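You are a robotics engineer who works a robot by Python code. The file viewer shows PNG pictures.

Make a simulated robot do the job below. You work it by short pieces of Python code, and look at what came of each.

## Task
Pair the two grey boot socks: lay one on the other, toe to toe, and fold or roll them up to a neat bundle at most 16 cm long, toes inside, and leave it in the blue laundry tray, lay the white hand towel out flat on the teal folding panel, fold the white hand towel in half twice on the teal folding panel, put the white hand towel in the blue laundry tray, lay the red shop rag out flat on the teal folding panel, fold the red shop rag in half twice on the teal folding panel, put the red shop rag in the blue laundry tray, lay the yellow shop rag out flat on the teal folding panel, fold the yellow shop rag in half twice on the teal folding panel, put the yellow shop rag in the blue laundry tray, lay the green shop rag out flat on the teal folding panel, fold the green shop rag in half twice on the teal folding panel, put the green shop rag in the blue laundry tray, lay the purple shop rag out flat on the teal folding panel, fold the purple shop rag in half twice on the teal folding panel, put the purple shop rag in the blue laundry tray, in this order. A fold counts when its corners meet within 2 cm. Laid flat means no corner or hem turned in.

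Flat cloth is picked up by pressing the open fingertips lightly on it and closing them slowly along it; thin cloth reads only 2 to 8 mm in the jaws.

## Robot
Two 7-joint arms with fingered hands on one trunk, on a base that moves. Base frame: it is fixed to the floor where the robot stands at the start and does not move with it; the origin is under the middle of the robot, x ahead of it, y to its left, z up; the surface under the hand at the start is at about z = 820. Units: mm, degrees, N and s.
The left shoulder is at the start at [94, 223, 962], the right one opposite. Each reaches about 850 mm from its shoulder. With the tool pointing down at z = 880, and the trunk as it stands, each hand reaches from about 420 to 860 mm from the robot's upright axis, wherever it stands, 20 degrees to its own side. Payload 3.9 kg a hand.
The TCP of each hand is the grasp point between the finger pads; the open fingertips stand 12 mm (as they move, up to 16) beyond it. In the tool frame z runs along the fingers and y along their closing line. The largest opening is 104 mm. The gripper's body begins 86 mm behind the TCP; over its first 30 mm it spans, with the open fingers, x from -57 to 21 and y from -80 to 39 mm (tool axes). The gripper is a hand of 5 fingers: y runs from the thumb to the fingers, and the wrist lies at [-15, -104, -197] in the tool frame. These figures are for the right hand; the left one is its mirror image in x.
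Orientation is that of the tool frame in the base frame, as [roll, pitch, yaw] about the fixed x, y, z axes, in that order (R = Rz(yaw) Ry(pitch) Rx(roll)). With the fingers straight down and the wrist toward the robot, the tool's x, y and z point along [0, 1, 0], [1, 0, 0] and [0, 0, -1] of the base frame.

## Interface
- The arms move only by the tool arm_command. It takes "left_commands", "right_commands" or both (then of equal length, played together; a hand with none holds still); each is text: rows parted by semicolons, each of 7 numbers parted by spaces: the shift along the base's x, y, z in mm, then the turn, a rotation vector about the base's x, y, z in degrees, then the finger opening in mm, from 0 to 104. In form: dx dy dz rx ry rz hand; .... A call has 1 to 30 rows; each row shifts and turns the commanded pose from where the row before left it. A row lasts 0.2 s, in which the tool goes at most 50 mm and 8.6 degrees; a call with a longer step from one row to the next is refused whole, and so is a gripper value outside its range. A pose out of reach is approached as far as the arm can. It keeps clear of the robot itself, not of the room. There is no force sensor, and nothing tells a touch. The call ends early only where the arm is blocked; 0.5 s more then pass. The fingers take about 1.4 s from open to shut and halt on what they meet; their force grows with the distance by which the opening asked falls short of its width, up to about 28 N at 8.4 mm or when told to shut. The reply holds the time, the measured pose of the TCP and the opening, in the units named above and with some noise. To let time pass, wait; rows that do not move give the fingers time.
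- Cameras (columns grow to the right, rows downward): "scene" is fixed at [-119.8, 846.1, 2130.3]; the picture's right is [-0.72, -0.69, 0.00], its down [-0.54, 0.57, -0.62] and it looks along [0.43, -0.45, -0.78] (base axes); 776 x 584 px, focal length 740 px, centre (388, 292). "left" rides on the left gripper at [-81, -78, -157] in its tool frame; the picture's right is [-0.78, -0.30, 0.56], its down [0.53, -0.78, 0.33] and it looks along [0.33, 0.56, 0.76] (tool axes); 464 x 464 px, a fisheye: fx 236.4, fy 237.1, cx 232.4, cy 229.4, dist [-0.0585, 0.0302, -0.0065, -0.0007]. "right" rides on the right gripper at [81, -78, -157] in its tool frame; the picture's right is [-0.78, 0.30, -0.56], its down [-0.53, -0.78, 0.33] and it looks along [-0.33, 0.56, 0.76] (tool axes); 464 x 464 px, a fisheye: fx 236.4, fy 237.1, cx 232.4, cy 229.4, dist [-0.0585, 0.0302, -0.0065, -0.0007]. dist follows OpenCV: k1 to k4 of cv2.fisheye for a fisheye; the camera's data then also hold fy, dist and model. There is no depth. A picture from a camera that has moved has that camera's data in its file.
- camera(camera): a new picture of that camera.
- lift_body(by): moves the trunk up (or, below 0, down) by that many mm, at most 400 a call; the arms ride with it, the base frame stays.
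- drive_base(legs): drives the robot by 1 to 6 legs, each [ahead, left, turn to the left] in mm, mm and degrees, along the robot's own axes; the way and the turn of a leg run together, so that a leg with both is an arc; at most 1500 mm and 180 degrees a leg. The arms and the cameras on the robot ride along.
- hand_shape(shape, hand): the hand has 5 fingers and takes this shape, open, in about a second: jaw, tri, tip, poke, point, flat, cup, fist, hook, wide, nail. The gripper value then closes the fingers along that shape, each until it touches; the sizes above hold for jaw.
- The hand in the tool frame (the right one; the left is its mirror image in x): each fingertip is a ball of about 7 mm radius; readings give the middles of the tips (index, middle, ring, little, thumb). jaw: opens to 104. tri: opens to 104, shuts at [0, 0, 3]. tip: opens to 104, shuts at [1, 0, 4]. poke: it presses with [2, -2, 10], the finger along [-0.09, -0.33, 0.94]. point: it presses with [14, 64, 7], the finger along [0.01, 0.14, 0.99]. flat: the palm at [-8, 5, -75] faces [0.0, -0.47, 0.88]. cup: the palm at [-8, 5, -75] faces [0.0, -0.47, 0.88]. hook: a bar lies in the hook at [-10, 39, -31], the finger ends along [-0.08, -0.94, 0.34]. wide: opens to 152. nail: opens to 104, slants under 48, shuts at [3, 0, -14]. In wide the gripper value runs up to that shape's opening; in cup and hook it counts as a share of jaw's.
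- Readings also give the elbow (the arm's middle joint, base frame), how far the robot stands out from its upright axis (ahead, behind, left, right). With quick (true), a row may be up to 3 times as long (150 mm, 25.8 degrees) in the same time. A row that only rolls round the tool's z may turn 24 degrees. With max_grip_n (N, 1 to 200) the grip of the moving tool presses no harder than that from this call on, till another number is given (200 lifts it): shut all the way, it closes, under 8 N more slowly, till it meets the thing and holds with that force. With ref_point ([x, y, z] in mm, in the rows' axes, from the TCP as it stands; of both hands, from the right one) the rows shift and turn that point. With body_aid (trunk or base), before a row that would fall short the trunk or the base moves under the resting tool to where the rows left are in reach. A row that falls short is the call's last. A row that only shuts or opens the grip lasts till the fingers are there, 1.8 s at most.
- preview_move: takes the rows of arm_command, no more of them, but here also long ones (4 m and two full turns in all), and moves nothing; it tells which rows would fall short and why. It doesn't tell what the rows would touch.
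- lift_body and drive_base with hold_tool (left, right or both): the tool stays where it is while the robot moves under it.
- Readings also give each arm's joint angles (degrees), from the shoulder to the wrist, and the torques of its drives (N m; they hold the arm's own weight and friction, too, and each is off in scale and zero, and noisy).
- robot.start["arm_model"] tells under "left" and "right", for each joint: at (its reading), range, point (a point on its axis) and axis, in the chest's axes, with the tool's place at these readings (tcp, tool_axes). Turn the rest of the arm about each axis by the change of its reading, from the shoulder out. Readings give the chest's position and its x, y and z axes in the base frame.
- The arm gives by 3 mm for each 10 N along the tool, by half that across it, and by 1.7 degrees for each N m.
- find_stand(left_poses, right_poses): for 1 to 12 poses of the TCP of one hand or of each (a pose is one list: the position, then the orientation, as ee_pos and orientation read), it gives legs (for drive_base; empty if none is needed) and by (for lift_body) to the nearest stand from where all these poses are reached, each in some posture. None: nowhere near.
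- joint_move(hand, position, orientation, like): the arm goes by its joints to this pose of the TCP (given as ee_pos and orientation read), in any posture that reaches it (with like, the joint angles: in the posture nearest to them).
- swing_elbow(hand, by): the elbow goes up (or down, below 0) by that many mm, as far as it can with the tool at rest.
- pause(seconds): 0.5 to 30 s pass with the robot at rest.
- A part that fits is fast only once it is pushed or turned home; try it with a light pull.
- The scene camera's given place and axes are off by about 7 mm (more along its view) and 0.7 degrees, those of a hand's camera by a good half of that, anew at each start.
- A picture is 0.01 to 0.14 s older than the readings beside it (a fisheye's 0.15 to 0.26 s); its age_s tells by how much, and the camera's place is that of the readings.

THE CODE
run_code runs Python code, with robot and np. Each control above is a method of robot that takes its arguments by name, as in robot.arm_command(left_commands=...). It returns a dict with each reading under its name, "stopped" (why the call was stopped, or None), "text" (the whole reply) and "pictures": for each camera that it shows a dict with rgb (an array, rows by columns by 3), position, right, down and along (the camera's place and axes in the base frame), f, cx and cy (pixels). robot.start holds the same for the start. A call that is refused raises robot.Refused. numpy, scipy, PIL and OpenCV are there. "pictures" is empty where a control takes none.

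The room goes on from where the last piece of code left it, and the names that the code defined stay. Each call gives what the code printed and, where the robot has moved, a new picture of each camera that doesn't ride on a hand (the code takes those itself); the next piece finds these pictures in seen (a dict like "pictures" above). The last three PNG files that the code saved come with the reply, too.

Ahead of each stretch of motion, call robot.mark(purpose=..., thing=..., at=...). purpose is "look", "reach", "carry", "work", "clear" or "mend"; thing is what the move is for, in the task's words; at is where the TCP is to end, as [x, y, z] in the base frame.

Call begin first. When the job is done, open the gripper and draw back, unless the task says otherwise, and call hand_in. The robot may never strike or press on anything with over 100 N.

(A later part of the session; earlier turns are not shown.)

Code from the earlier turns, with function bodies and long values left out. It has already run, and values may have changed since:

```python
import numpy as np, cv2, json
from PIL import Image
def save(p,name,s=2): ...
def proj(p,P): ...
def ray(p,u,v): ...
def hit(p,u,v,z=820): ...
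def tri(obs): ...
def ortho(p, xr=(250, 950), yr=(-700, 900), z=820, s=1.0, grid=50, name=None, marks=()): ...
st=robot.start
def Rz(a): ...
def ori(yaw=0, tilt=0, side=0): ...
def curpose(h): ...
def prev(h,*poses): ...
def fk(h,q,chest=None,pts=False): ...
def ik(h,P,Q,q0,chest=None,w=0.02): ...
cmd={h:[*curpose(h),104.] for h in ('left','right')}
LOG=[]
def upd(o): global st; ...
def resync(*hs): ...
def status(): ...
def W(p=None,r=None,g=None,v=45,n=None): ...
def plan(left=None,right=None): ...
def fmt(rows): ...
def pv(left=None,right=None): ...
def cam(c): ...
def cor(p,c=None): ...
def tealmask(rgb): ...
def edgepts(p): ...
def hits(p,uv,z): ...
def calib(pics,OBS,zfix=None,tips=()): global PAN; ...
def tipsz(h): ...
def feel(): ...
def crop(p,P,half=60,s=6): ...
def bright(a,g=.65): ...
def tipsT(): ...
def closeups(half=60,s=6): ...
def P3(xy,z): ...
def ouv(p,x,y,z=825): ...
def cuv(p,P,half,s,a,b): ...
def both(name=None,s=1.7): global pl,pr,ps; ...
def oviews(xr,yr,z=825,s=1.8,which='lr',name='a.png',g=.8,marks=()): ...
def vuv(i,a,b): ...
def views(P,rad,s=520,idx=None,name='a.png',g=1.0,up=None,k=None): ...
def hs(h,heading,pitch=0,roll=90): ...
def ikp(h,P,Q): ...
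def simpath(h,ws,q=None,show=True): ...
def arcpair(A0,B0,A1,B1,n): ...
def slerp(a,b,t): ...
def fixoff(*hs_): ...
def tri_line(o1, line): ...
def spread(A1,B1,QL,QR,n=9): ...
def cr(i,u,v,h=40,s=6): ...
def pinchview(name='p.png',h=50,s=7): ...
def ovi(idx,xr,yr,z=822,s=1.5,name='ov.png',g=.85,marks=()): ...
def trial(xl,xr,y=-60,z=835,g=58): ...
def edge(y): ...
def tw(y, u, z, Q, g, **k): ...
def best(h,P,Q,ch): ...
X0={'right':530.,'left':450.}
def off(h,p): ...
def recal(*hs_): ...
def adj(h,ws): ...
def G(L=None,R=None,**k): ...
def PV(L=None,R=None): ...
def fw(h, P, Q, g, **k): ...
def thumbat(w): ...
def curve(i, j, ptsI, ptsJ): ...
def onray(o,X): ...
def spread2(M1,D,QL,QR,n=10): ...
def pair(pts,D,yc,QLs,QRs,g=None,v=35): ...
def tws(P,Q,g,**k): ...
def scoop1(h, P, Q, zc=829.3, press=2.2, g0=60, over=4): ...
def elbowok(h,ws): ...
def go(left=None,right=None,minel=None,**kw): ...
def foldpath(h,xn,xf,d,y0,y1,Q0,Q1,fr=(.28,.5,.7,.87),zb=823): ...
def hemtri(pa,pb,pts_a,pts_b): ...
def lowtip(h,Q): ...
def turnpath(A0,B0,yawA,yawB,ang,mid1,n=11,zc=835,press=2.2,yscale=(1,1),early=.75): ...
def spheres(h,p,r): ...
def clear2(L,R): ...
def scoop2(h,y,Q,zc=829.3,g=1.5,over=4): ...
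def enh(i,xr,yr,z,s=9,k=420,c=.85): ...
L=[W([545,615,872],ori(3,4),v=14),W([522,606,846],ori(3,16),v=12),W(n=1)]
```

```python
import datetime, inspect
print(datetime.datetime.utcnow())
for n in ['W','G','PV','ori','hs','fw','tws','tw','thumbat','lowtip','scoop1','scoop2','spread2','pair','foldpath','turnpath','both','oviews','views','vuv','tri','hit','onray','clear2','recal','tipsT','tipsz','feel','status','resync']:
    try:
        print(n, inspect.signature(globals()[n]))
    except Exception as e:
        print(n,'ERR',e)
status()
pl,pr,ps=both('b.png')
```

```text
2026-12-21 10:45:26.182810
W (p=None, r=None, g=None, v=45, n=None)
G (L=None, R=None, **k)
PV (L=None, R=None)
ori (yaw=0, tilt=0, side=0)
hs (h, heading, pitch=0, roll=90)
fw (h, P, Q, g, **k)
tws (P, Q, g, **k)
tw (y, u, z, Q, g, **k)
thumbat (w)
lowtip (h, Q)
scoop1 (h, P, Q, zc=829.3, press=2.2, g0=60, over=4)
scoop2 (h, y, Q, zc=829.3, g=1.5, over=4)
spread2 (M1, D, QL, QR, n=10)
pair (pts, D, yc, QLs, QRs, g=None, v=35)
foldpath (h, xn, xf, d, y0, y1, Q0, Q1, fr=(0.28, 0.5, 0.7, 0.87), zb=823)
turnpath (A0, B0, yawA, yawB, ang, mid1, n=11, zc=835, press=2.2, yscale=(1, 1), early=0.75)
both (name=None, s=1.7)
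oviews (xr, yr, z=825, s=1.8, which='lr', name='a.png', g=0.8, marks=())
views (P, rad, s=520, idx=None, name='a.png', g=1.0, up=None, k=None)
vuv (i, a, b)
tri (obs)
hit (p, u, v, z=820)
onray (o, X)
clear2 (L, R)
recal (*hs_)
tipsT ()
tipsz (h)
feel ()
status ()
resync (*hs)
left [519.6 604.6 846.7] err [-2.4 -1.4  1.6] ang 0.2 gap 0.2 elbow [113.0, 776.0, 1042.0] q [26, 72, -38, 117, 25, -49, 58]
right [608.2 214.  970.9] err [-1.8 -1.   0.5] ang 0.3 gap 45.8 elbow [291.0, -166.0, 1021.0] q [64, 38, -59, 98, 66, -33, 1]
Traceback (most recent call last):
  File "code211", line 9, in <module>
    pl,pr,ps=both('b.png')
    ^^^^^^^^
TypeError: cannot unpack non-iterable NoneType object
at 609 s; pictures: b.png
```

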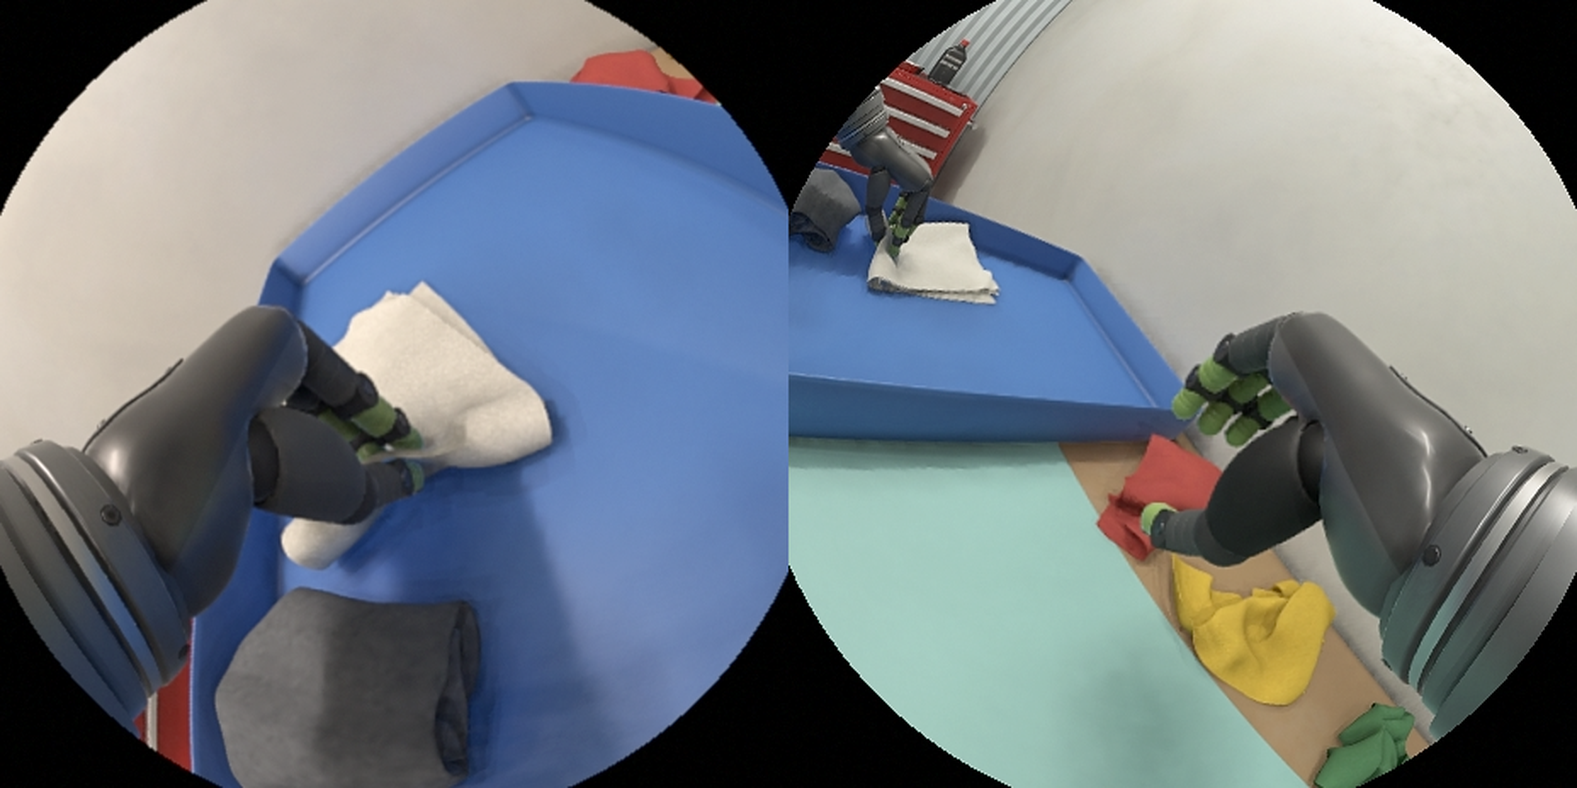

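```python
print(len(LOG), type(LOG[-1]))
oviews((440,780),(480,780),z=832,s=2.0,which='lrs',name='a.png')
```

```text
409 <class 'dict'>
at 609 s; pictures: a.png
```

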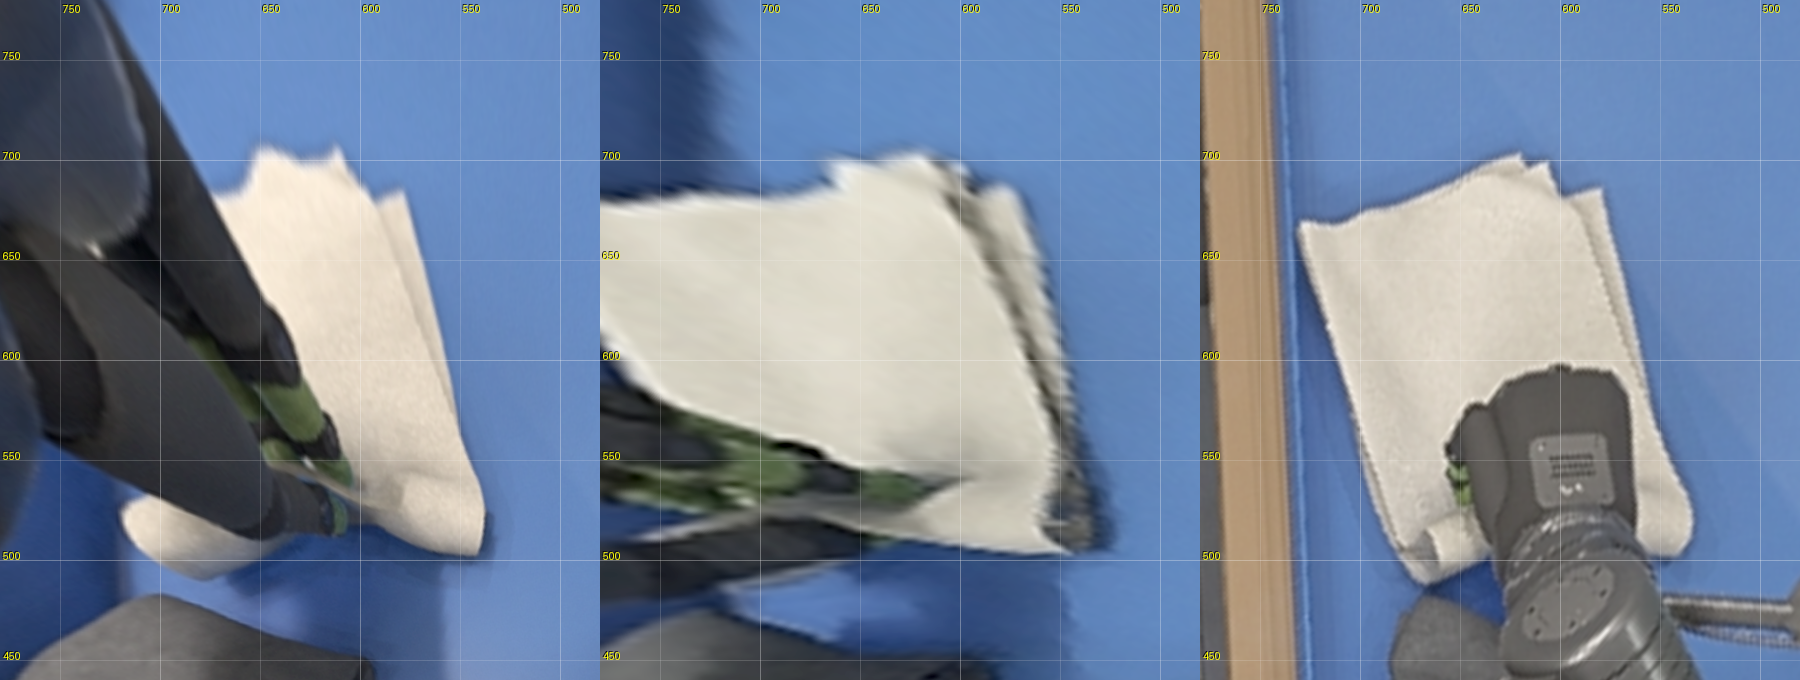

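```python
print({k:v for k,v in st.items() if 'out' in k or 'stand' in k or 'base' in k})
robot.mark(purpose='clear',thing='white hand towel',at=[520,605,890])
p0=cmd['left'][0].copy();Q0=cmd['left'][1]
L=[W(p0+[-3,0,-2],Q0,14,n=2),W(p0+[-5,0,8],Q0,28,n=2),W(p0+[0,0,48],Q0,34,n=2)]
print(PV(L,None))
G(L,None,quiet=True)
both();i0=len(LOG)-3
robot.mark(purpose='mend',thing='white hand towel',at=[690,640,895])
G([W([690,640,895],ori(0,8),50,v=45)],None)
both('b.png')
oviews((440,780),(480,780),z=832,s=2.0,which='lrs',name='a.png')
```

```text
{"left joints allow a turn about the tool's z of": [30.0, -80.0], 'stands out': [639.0, 389.0, 607.0, 488.0]}
left maxerr 0 min elbow z 1038 min wrist z 1003 q [31, 74, -36, 119, 33, -53, 54] elbow [115.0, 781.0, 1057.0] wrist [367.0, 613.0, 1053.0]
every row is in reach
t=612.8 rows 4
left [690.1 642.5 899.3] err [0.1 2.5 3.6] ang 0.2 gap 48.0 elbow [261.0, 694.0, 1023.0] q [61, 46, -42, 70, 51, -58, 13]
right [608.4 213.9 970.7] err [-1.6 -1.1  0.3] ang 0.3 gap 45.8 elbow [291.0, -166.0, 1019.0] q [64, 38, -59, 98, 66, -33, 2]
at 613 s; pictures: scene, b.png, a.png
```

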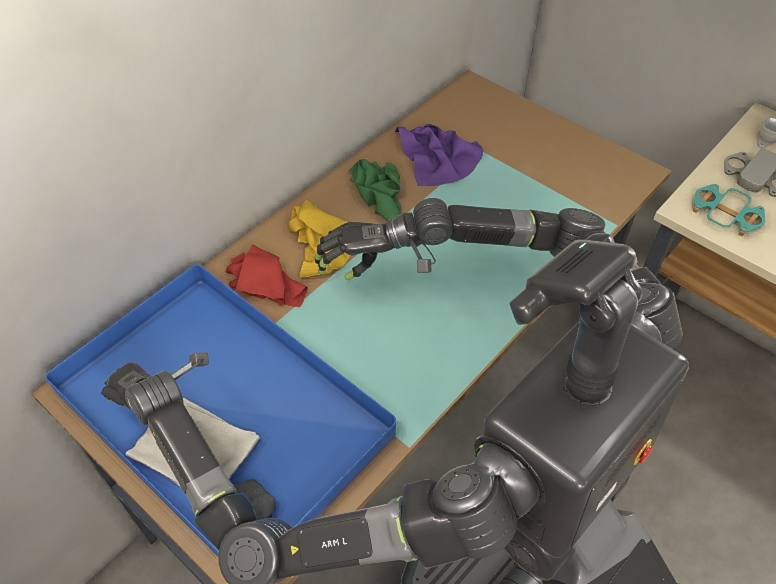

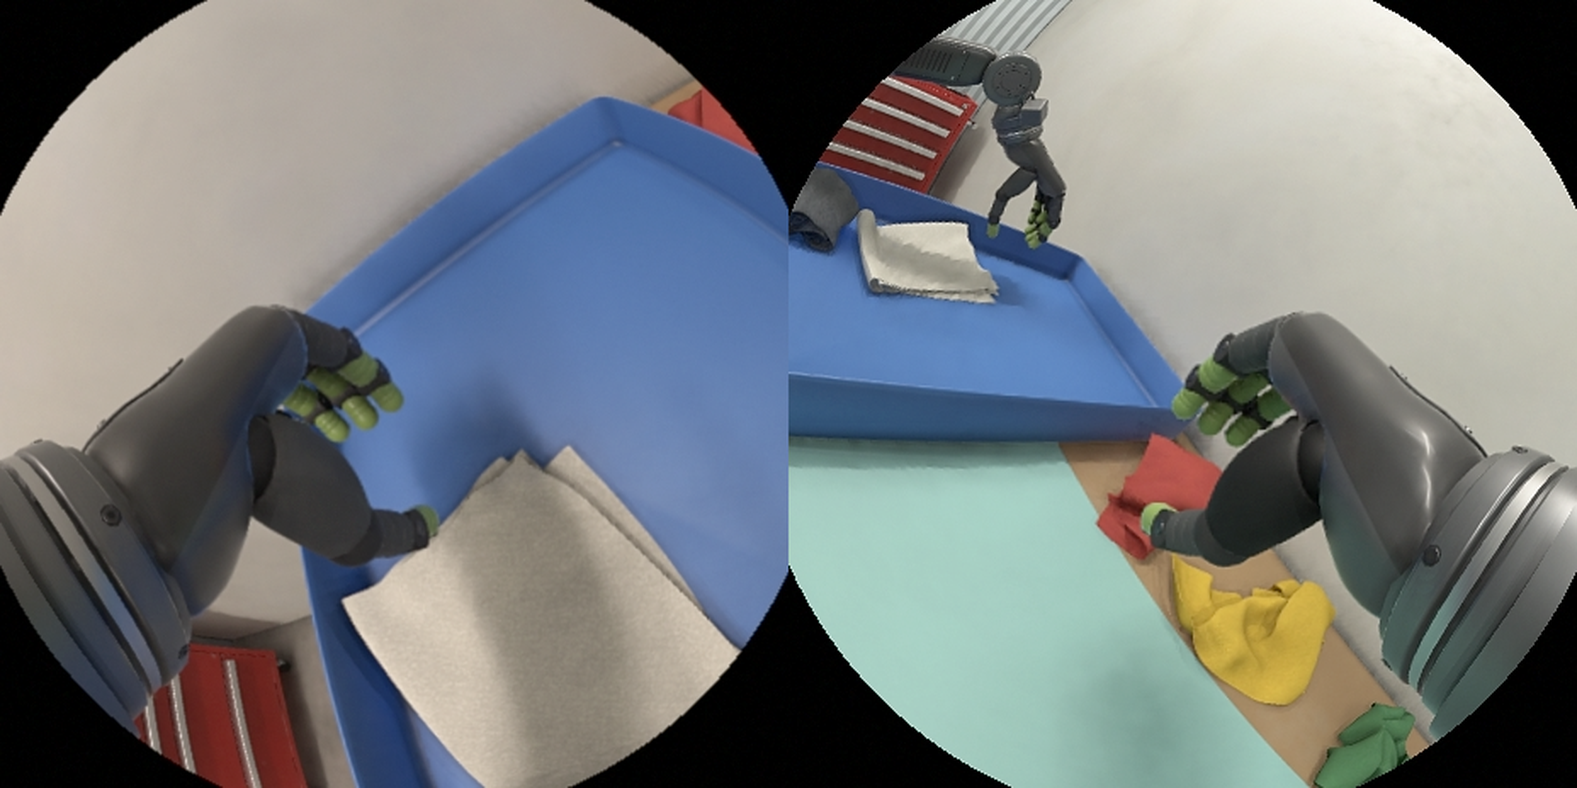

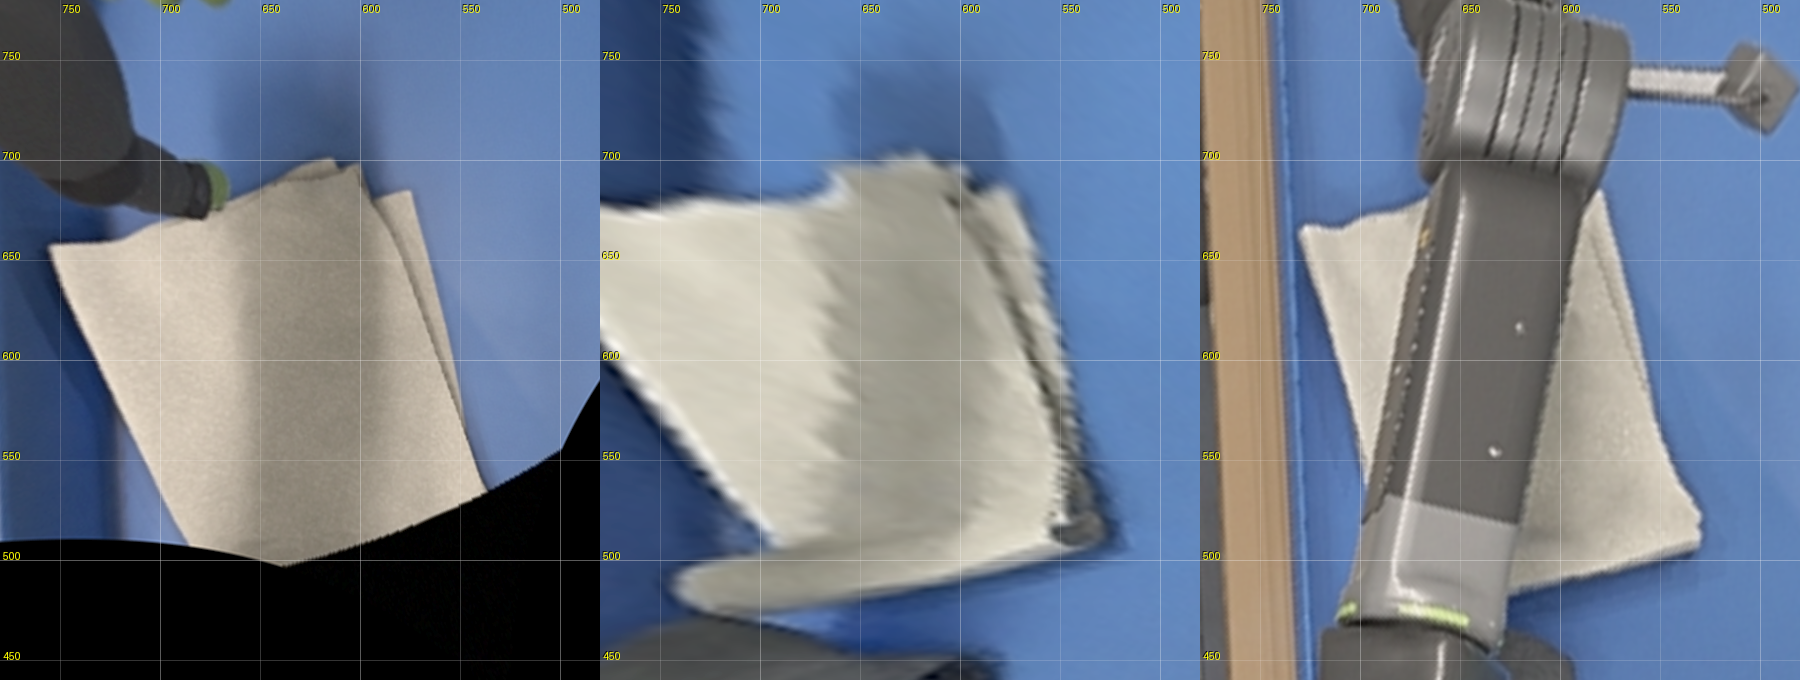

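```python
n=len(LOG);print([(i,LOG[i]['name']) for i in range(n-12,n)])
views([685,640,835],100,s=600,idx=[n-3,n-2,n-1,i0,i0+1,i0+2],name='a.png',g=1.3,k=3)
```

```text
[(403, 'left'), (404, 'right'), (405, 'scene'), (406, 'left'), (407, 'right'), (408, 'scene'), (409, 'left'), (410, 'right'), (411, 'scene'), (412, 'left'), (413, 'right'), (414, 'scene')]
at 613 s; pictures: a.png
```

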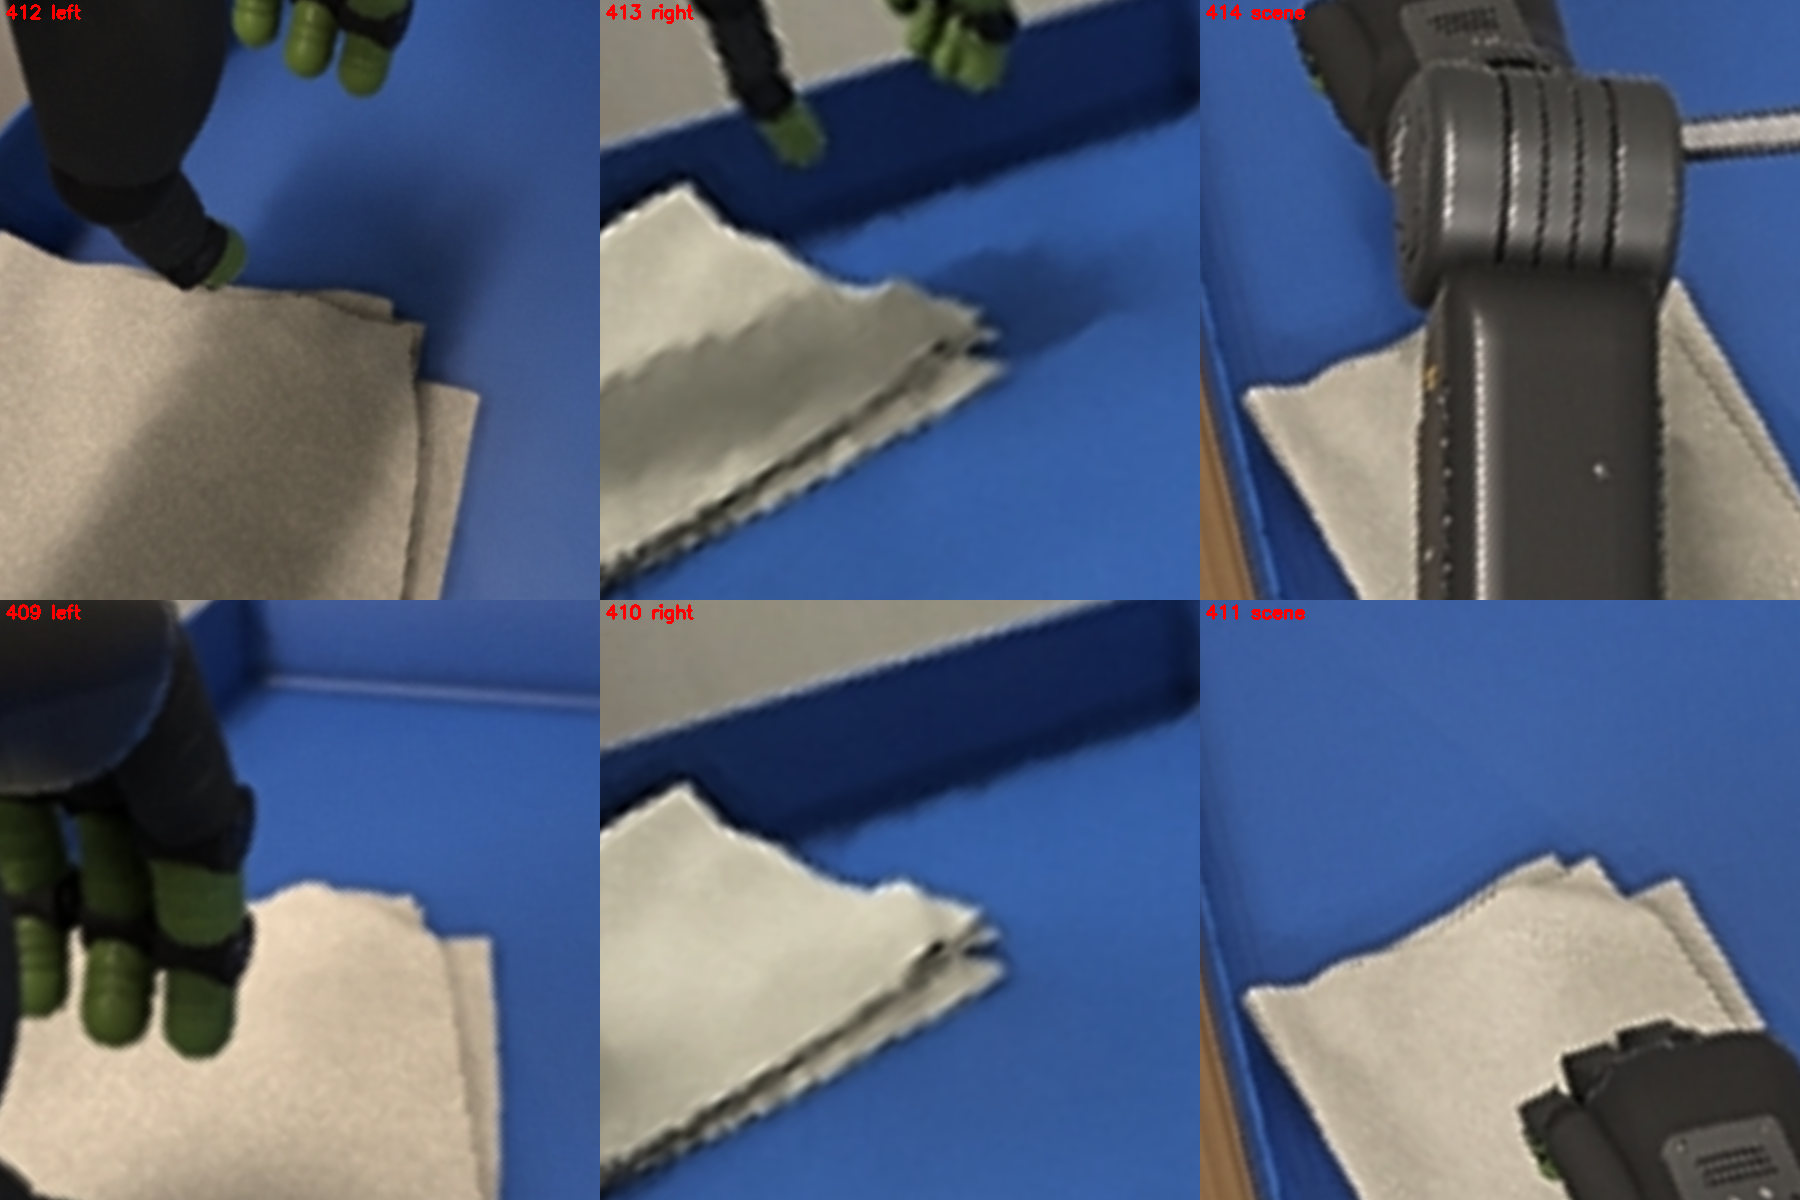

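```python
for nm,obs in dict(L1=[(412,479,395),(413,406,370),(411,476,279),(409,492,339)],L2=[(412,424,324),(413,403,335),(411,394,258)],L3=[(412,391,300),(413,380,313),(411,352,255),(409,411,296)],FL=[(413,88,184),(411,45,393)],arch=[(413,297,282),(409,312,283)],L4=[(412,408,345),(413,345,338)]).items():
    print(nm,tri([vuv(*o) for o in obs]))
views([690,610,835],40,s=600,idx=[412,413,411],name='a.png',g=1.1,k=3)
im=np.array(Image.open('a.png')).astype(float);im=np.clip((im-60)*1.9,0,255).astype(np.uint8);Image.fromarray(im).save('a.png')
```

```text
L1 (array([686.5, 576.5, 829.9]), [1.8, 0.8, 2.6, 1.2])
L2 (array([701.1, 602.7, 827.7]), [1.5, 1.3, 1.5])
L3 (array([702.1, 613.6, 831.4]), [1.0, 2.2, 4.8, 6.9])
FL (array([649.4, 731.4, 862.5]), [2.0, 2.0])
arch (array([682.2, 634. , 844.1]), [0.0, 0.0])
L4 (array([683.9, 601.6, 835.8]), [3.3, 3.3])
at 613 s; pictures: a.png
```

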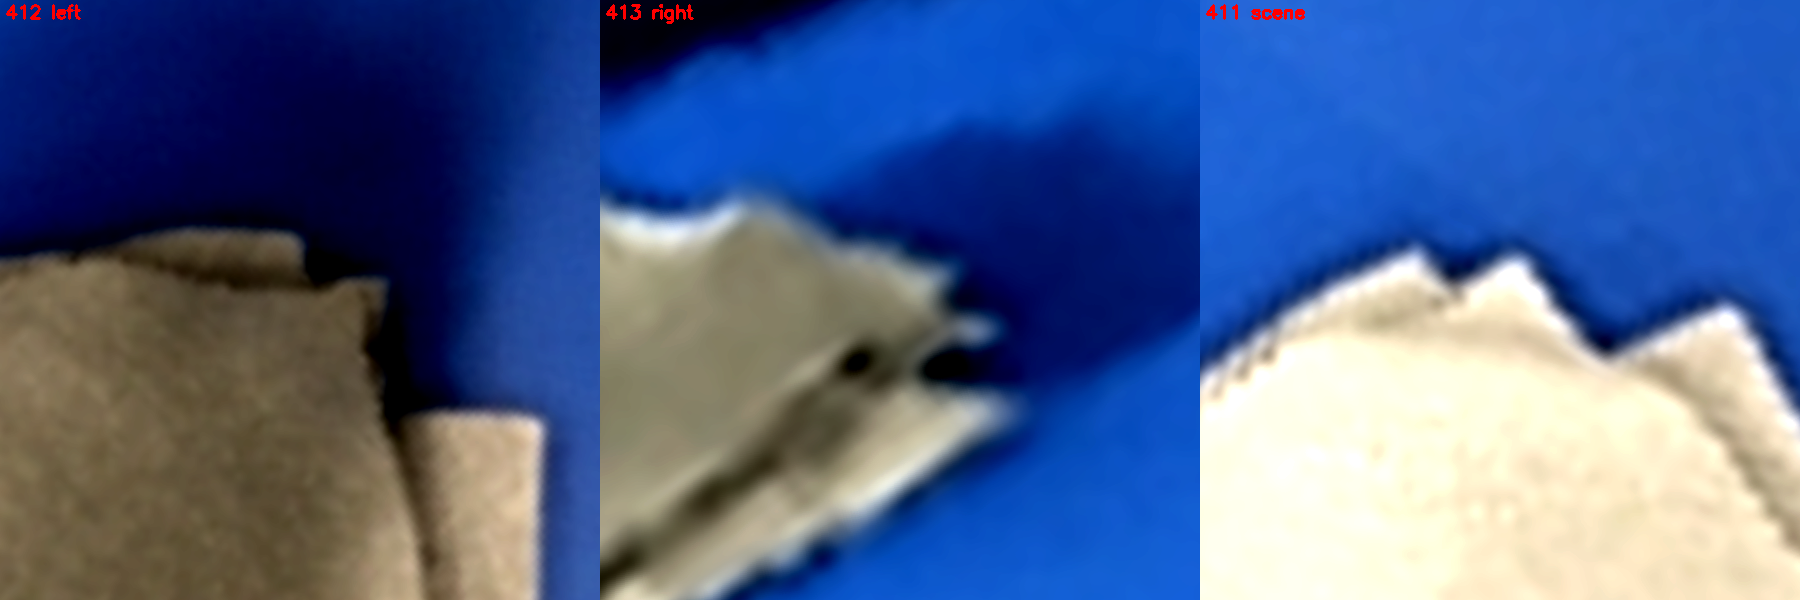

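```python
recal('left')
robot.mark(purpose='mend',thing='white hand towel',at=[650,605,845])
Q=ori(18,-16)
L=[fw('left',[686,618,856],Q,70,v=30)]
print(PV(L,None));G(L,None,quiet=True);recal('left');both()
print(tipsz('left').round(1))
views([685,610,835],60,s=600,name='a.png',g=1.0,k=3)
```

```text
left maxerr 0 min elbow z 1028 min wrist z 1082 q [68, 36, -47, 59, 48, -83, 30] elbow [306.0, 651.0, 1037.0] wrist [601.0, 604.0, 1085.0]
every row is in reach
[[687.7 607.6 852.6]
 [682.5 623.3 851.6]
 [678.7 640.3 856. ]
 [679.2 656.4 867.5]
 [607.9 588.4 877.1]]
at 614 s; pictures: scene, a.png
```

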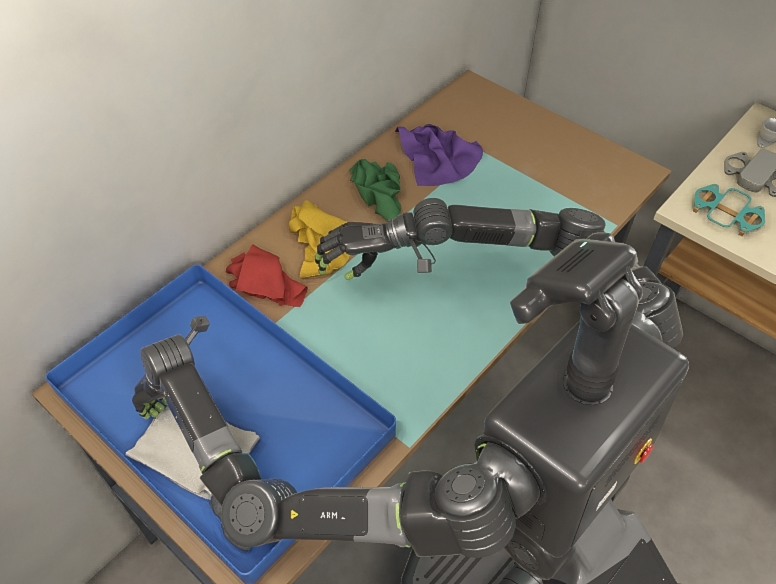

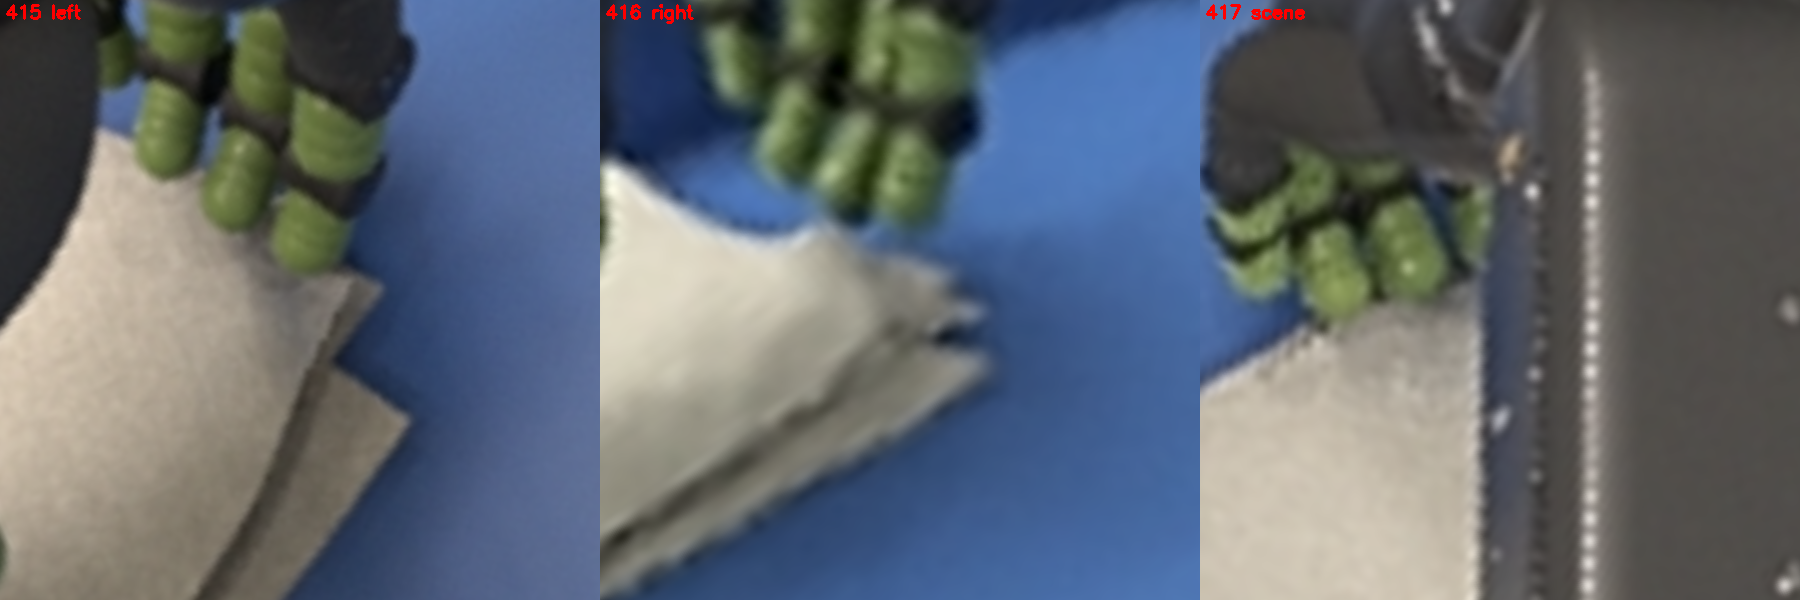

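```python
print(tri([vuv(415,352,279),vuv(412,355,282),vuv(416,297,325)]),tri([vuv(415,382,288),vuv(412,385,280),vuv(416,385,312)]),tri([vuv(415,411,417),vuv(412,543,420),vuv(416,390,365)]))
p0=cmd['left'][0].copy()
G([W(p0+[0,4,-14],Q,v=15),W(p0+[0,4,-19],Q,v=6)],None,quiet=True);feel()
print(tipsz('left').round(1))
```

```text
(array([691.8, 607.2, 832.2]), [4.5, 5.0, 9.0]) (array([699.6, 602. , 830.1]), [1.3, 1.2, 0.1]) (array([685.4, 576.1, 832.3]), [1.8, 1.6, 0.5])
left cmdz 847.4 z 850.0 tips [828.3 827.2 831.6 843.1 851.9] gap 69.6 tq [13.61, 3.43, 3.64, 3.14, -0.09, 0.14, 0.04]
right cmdz 970.4 z 971.9 tips [977.5 978.2 982.4 992.6 945.5] gap 45.8 tq [13.94, 2.22, 7.76, 2.19, 0.07, 1.1, -0.12]
[[685.8 610.5 835.3]
 [681.9 626.7 834.2]
 [678.1 643.8 838.6]
 [678.5 659.9 850.1]
 [607.  591.9 858.9]]
at 615 s; pictures: scene
```

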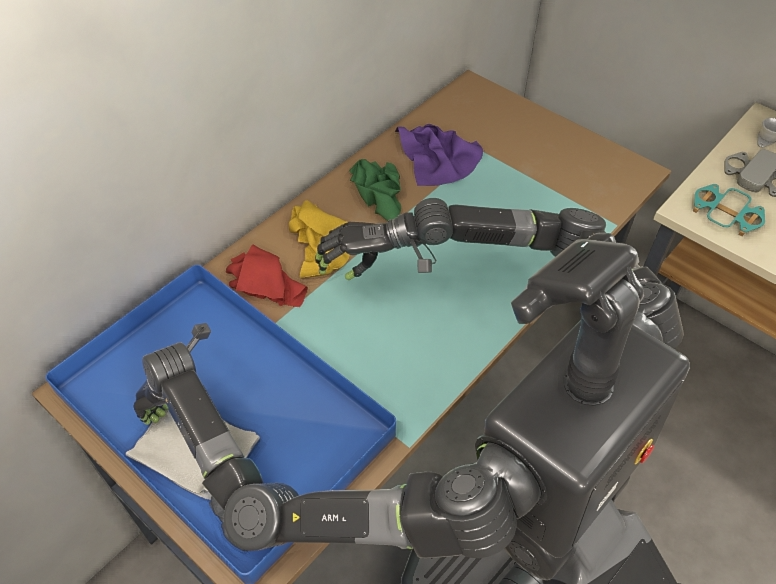

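```python
print(off)
p0=cmd['left'][0].copy()
G([W(p0+[0,0,-3]-(np.array(off['left']) if np.ndim(off['left']) else np.array([0,0,off['left']]))*0,Q,v=6)],None,quiet=True);feel()
both();views([685,610,835],60,s=600,name='a.png',g=1.0,k=3)
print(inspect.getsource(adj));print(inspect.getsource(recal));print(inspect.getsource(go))
```

```text
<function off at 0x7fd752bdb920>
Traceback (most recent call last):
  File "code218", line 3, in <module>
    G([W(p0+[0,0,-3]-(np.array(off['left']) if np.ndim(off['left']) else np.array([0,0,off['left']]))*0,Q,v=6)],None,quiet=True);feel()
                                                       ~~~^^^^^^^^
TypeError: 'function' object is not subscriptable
at 615 s; pictures: none, as the robot has not moved
```

```python
def tp(h): return cmd[h][0]+off(h,cmd[h][0])
print(off('left',cmd['left'][0]),tp('left'),curpose('left')[0])
both();views([685,610,835],60,s=600,name='a.png',g=1.0,k=3)
```

```text
[0.         0.         0.72454882] [648.5        604.6        848.07545118] [647.7 604.1 850. ]
at 615 s; pictures: a.png
```

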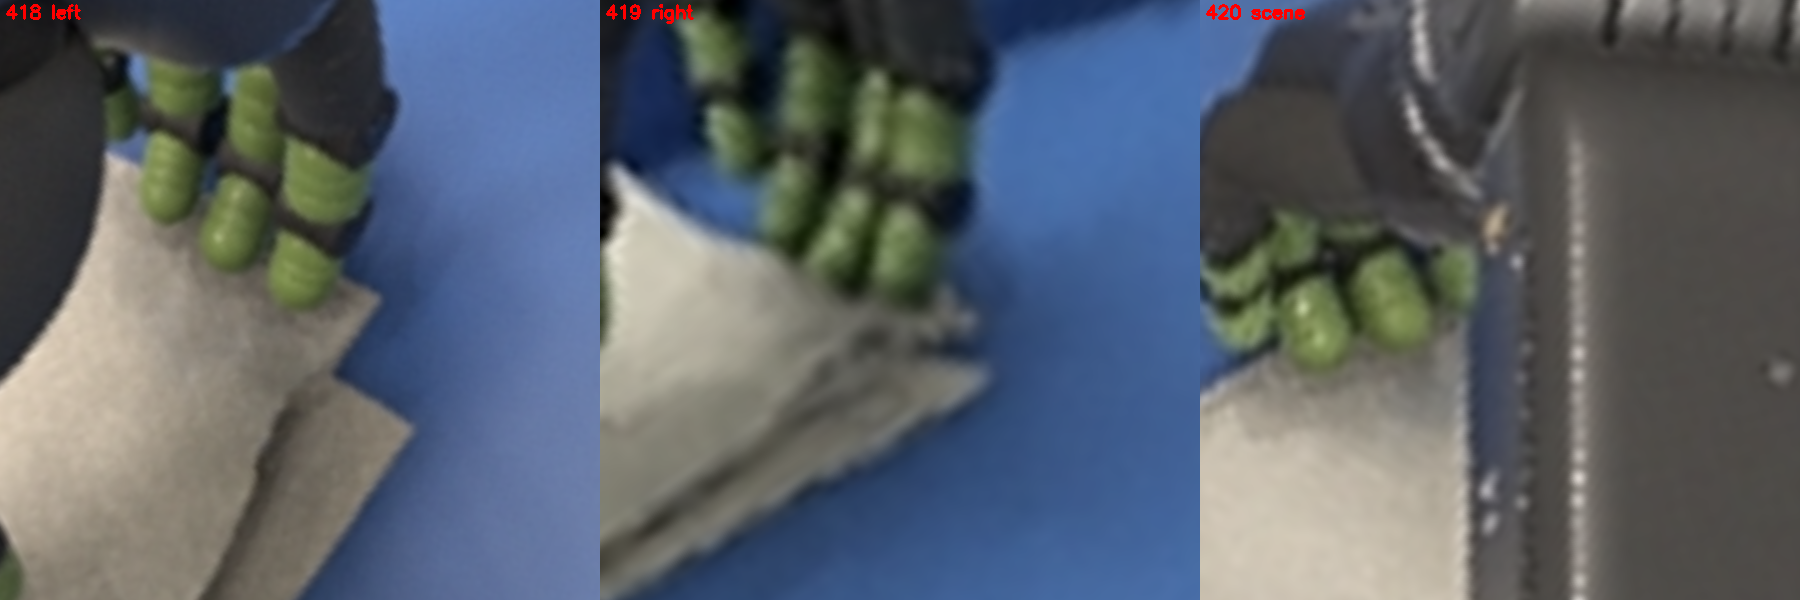

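```python
p0=tp('left')
G([W(p0+[0,0,-1.2],Q,n=1),W(p0+[-5,-17,-1.2],Q,v=6)],None,quiet=True);feel()
both();views([685,600,835],60,s=600,name='a.png',g=1.0,k=3)
```

```text
left cmdz 846.1 z 849.2 tips [827.5 826.1 830.9 842.5 851.1] gap 71.1 tq [13.77, 2.5, 3.54, 3.46, 0.05, 0.31, 0.07]
right cmdz 970.4 z 971.8 tips [977.4 978.1 982.3 992.5 945.4] gap 45.8 tq [13.6, 2.91, 7.92, 3.11, -0.06, 0.97, 0.0]
at 616 s; pictures: scene, a.png
```

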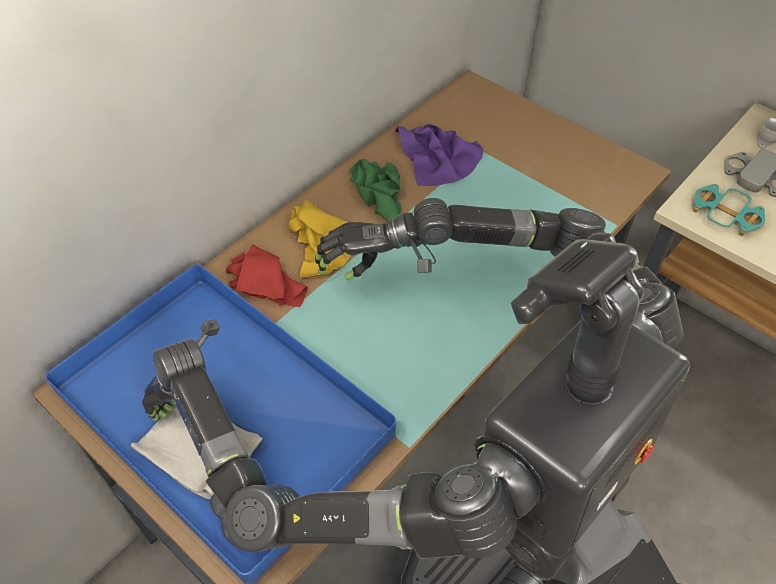

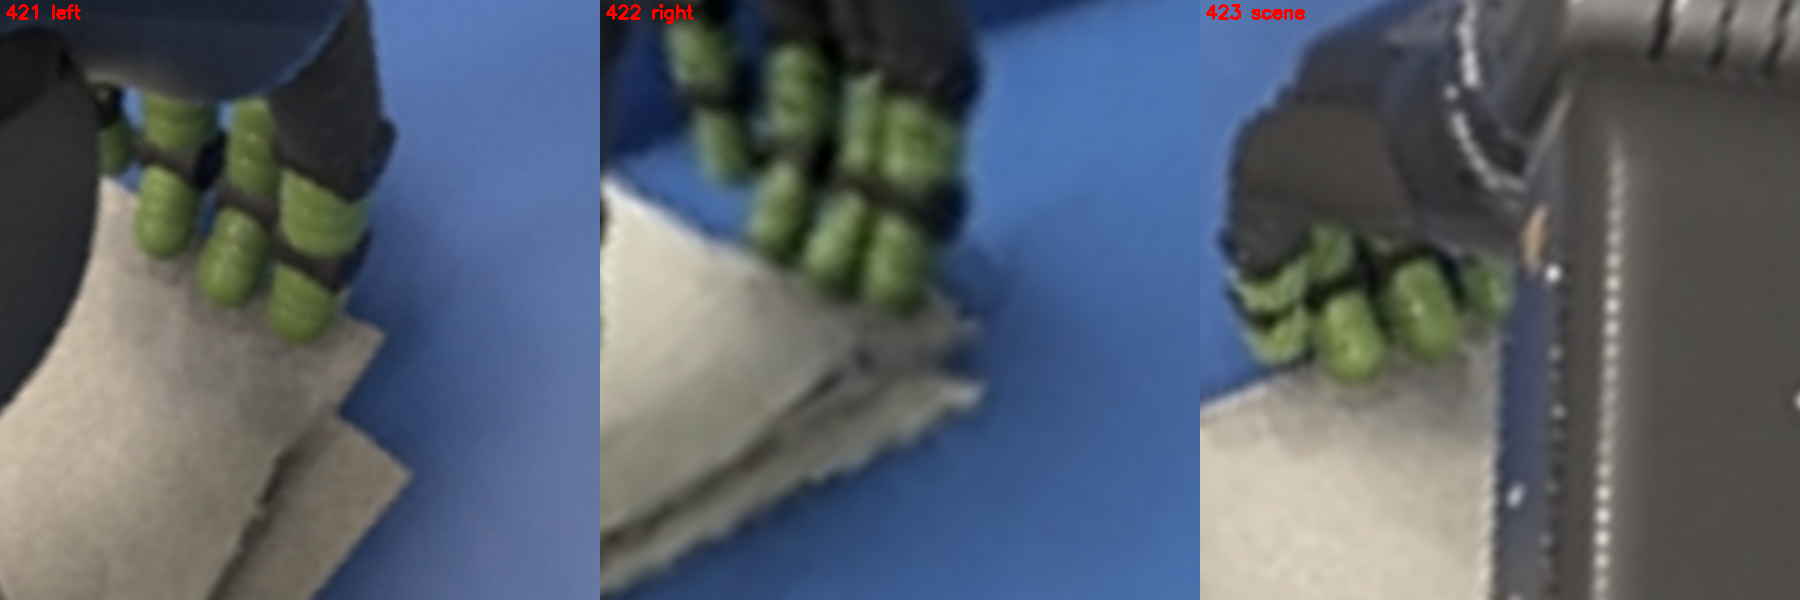

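```python
print(tri([vuv(421,385,335),vuv(422,383,326)]),tri([vuv(421,412,474),vuv(422,385,392)]))
oviews((440,780),(480,780),z=830,s=2.0,which='lrs',name='a.png')
```

```text
(array([693.8, 583.9, 831.3]), [0.3, 0.3]) (array([678.4, 558.9, 831.3]), [0.3, 0.3])
at 616 s; pictures: a.png
```

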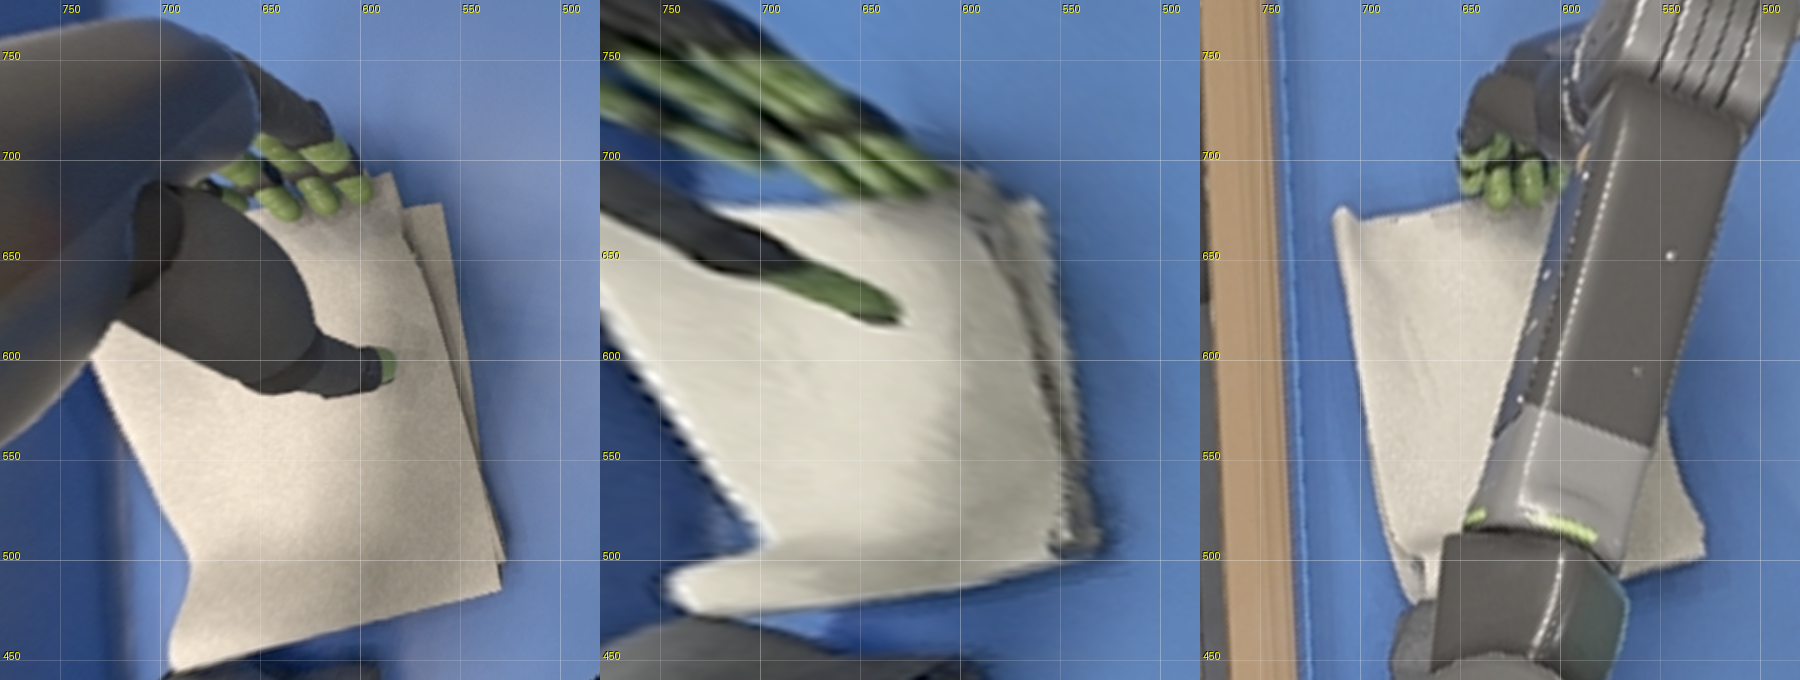

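```python
robot.mark(purpose='mend',thing='white hand towel',at=[678,560,860])
o=upd(robot.drive_base(legs=[[0,105,0]],hold_tool='left'));print(o['stopped'],o['text'][:700])
resync();
for h in ('left','right'): X0[h]=cmd[h][0][0]
o=upd(robot.hand_shape(shape='poke',hand='right'));print(o['stopped']);tipsT();status();feel()
both('b.png')
```

```text
None clock: 619.2
left_ee_pos: [642.2, 585.1, 849.9]
left_orientation: [-164.5, 0.0, 108.0]
left_finger_gap: 71.7
left_shape: jaw
left_fingertips: [[-6.4, 42.8, 4.1], [11.0, 41.8, 3.7], [28.4, 42.7, -0.1], [43.5, 44.8, -12.7], [1.0, -43.3, 2.8]]
left_joint angles: [66.0, 28.3, -51.6, 68.9, 42.5, -86.9, 45.9]
left_joint torques: [13.84, 0.94, 3.9, 3.42, 0.07, 0.21, 0.03]
left_elbow: [320.6, 714.6, 1014.0]
right_ee_pos: [607.6, 315.4, 971.5]
right_orientation: [146.8, 0.3, 139.9]
right_finger_gap: 45.8
right_shape: jaw
right_fingertips: [[5.4, 29.9, 4.4], [-11.0, 30.2, 3.9], [-28.2, 31.4, -0.2], [-41.8, 32.3, -11.8], [-0.2, -31.0, 2.9]]
right_joint angles: [63.6, 37.9, -59.1, 97.9, 66.2, -33.3, 1.5
None
[[-6.1, 41.7, 3.5], [11.0, 41.8, 3.7], [28.4, 42.7, -0.1], [43.5, 44.8, -12.7], [1.0, -43.3, 2.8]] [[2.2, 5.9, 5.3], [-9.3, -2.4, -45.1], [-25.1, -7.3, -51.8], [-37.5, -8.2, -56.0], [10.0, 0.6, -39.0]]
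left [642.5 585.6 850.2] err [0.3 0.5 0.3] ang 0.1 gap 69.6 elbow [321.0, 715.0, 1014.0] q [66, 28, -52, 69, 42, -87, 46]
right [607.7 315.3 971.4] err [ 0.1 -0.1 -0.1] ang 0.0 gap 0.2 elbow [287.0, -62.0, 1017.0] q [64, 38, -59, 98, 66, -33, 2]
left cmdz 849.9 z 850.2 tips [828.8 828.5 832.  843.5 852. ] gap 69.6 tq [16.36, 1.84, 5.12, 3.17, -0.38, 0.45, -0.02]
right cmdz 971.5 z 971.4 tips [ 963.2 1000.9 1003.9 1007.   997.3] gap 0.2 tq [13.43, 2.7, 8.05, 2.23, -0.08, 0.88, -0.07]
at 621 s; pictures: scene, b.png
```

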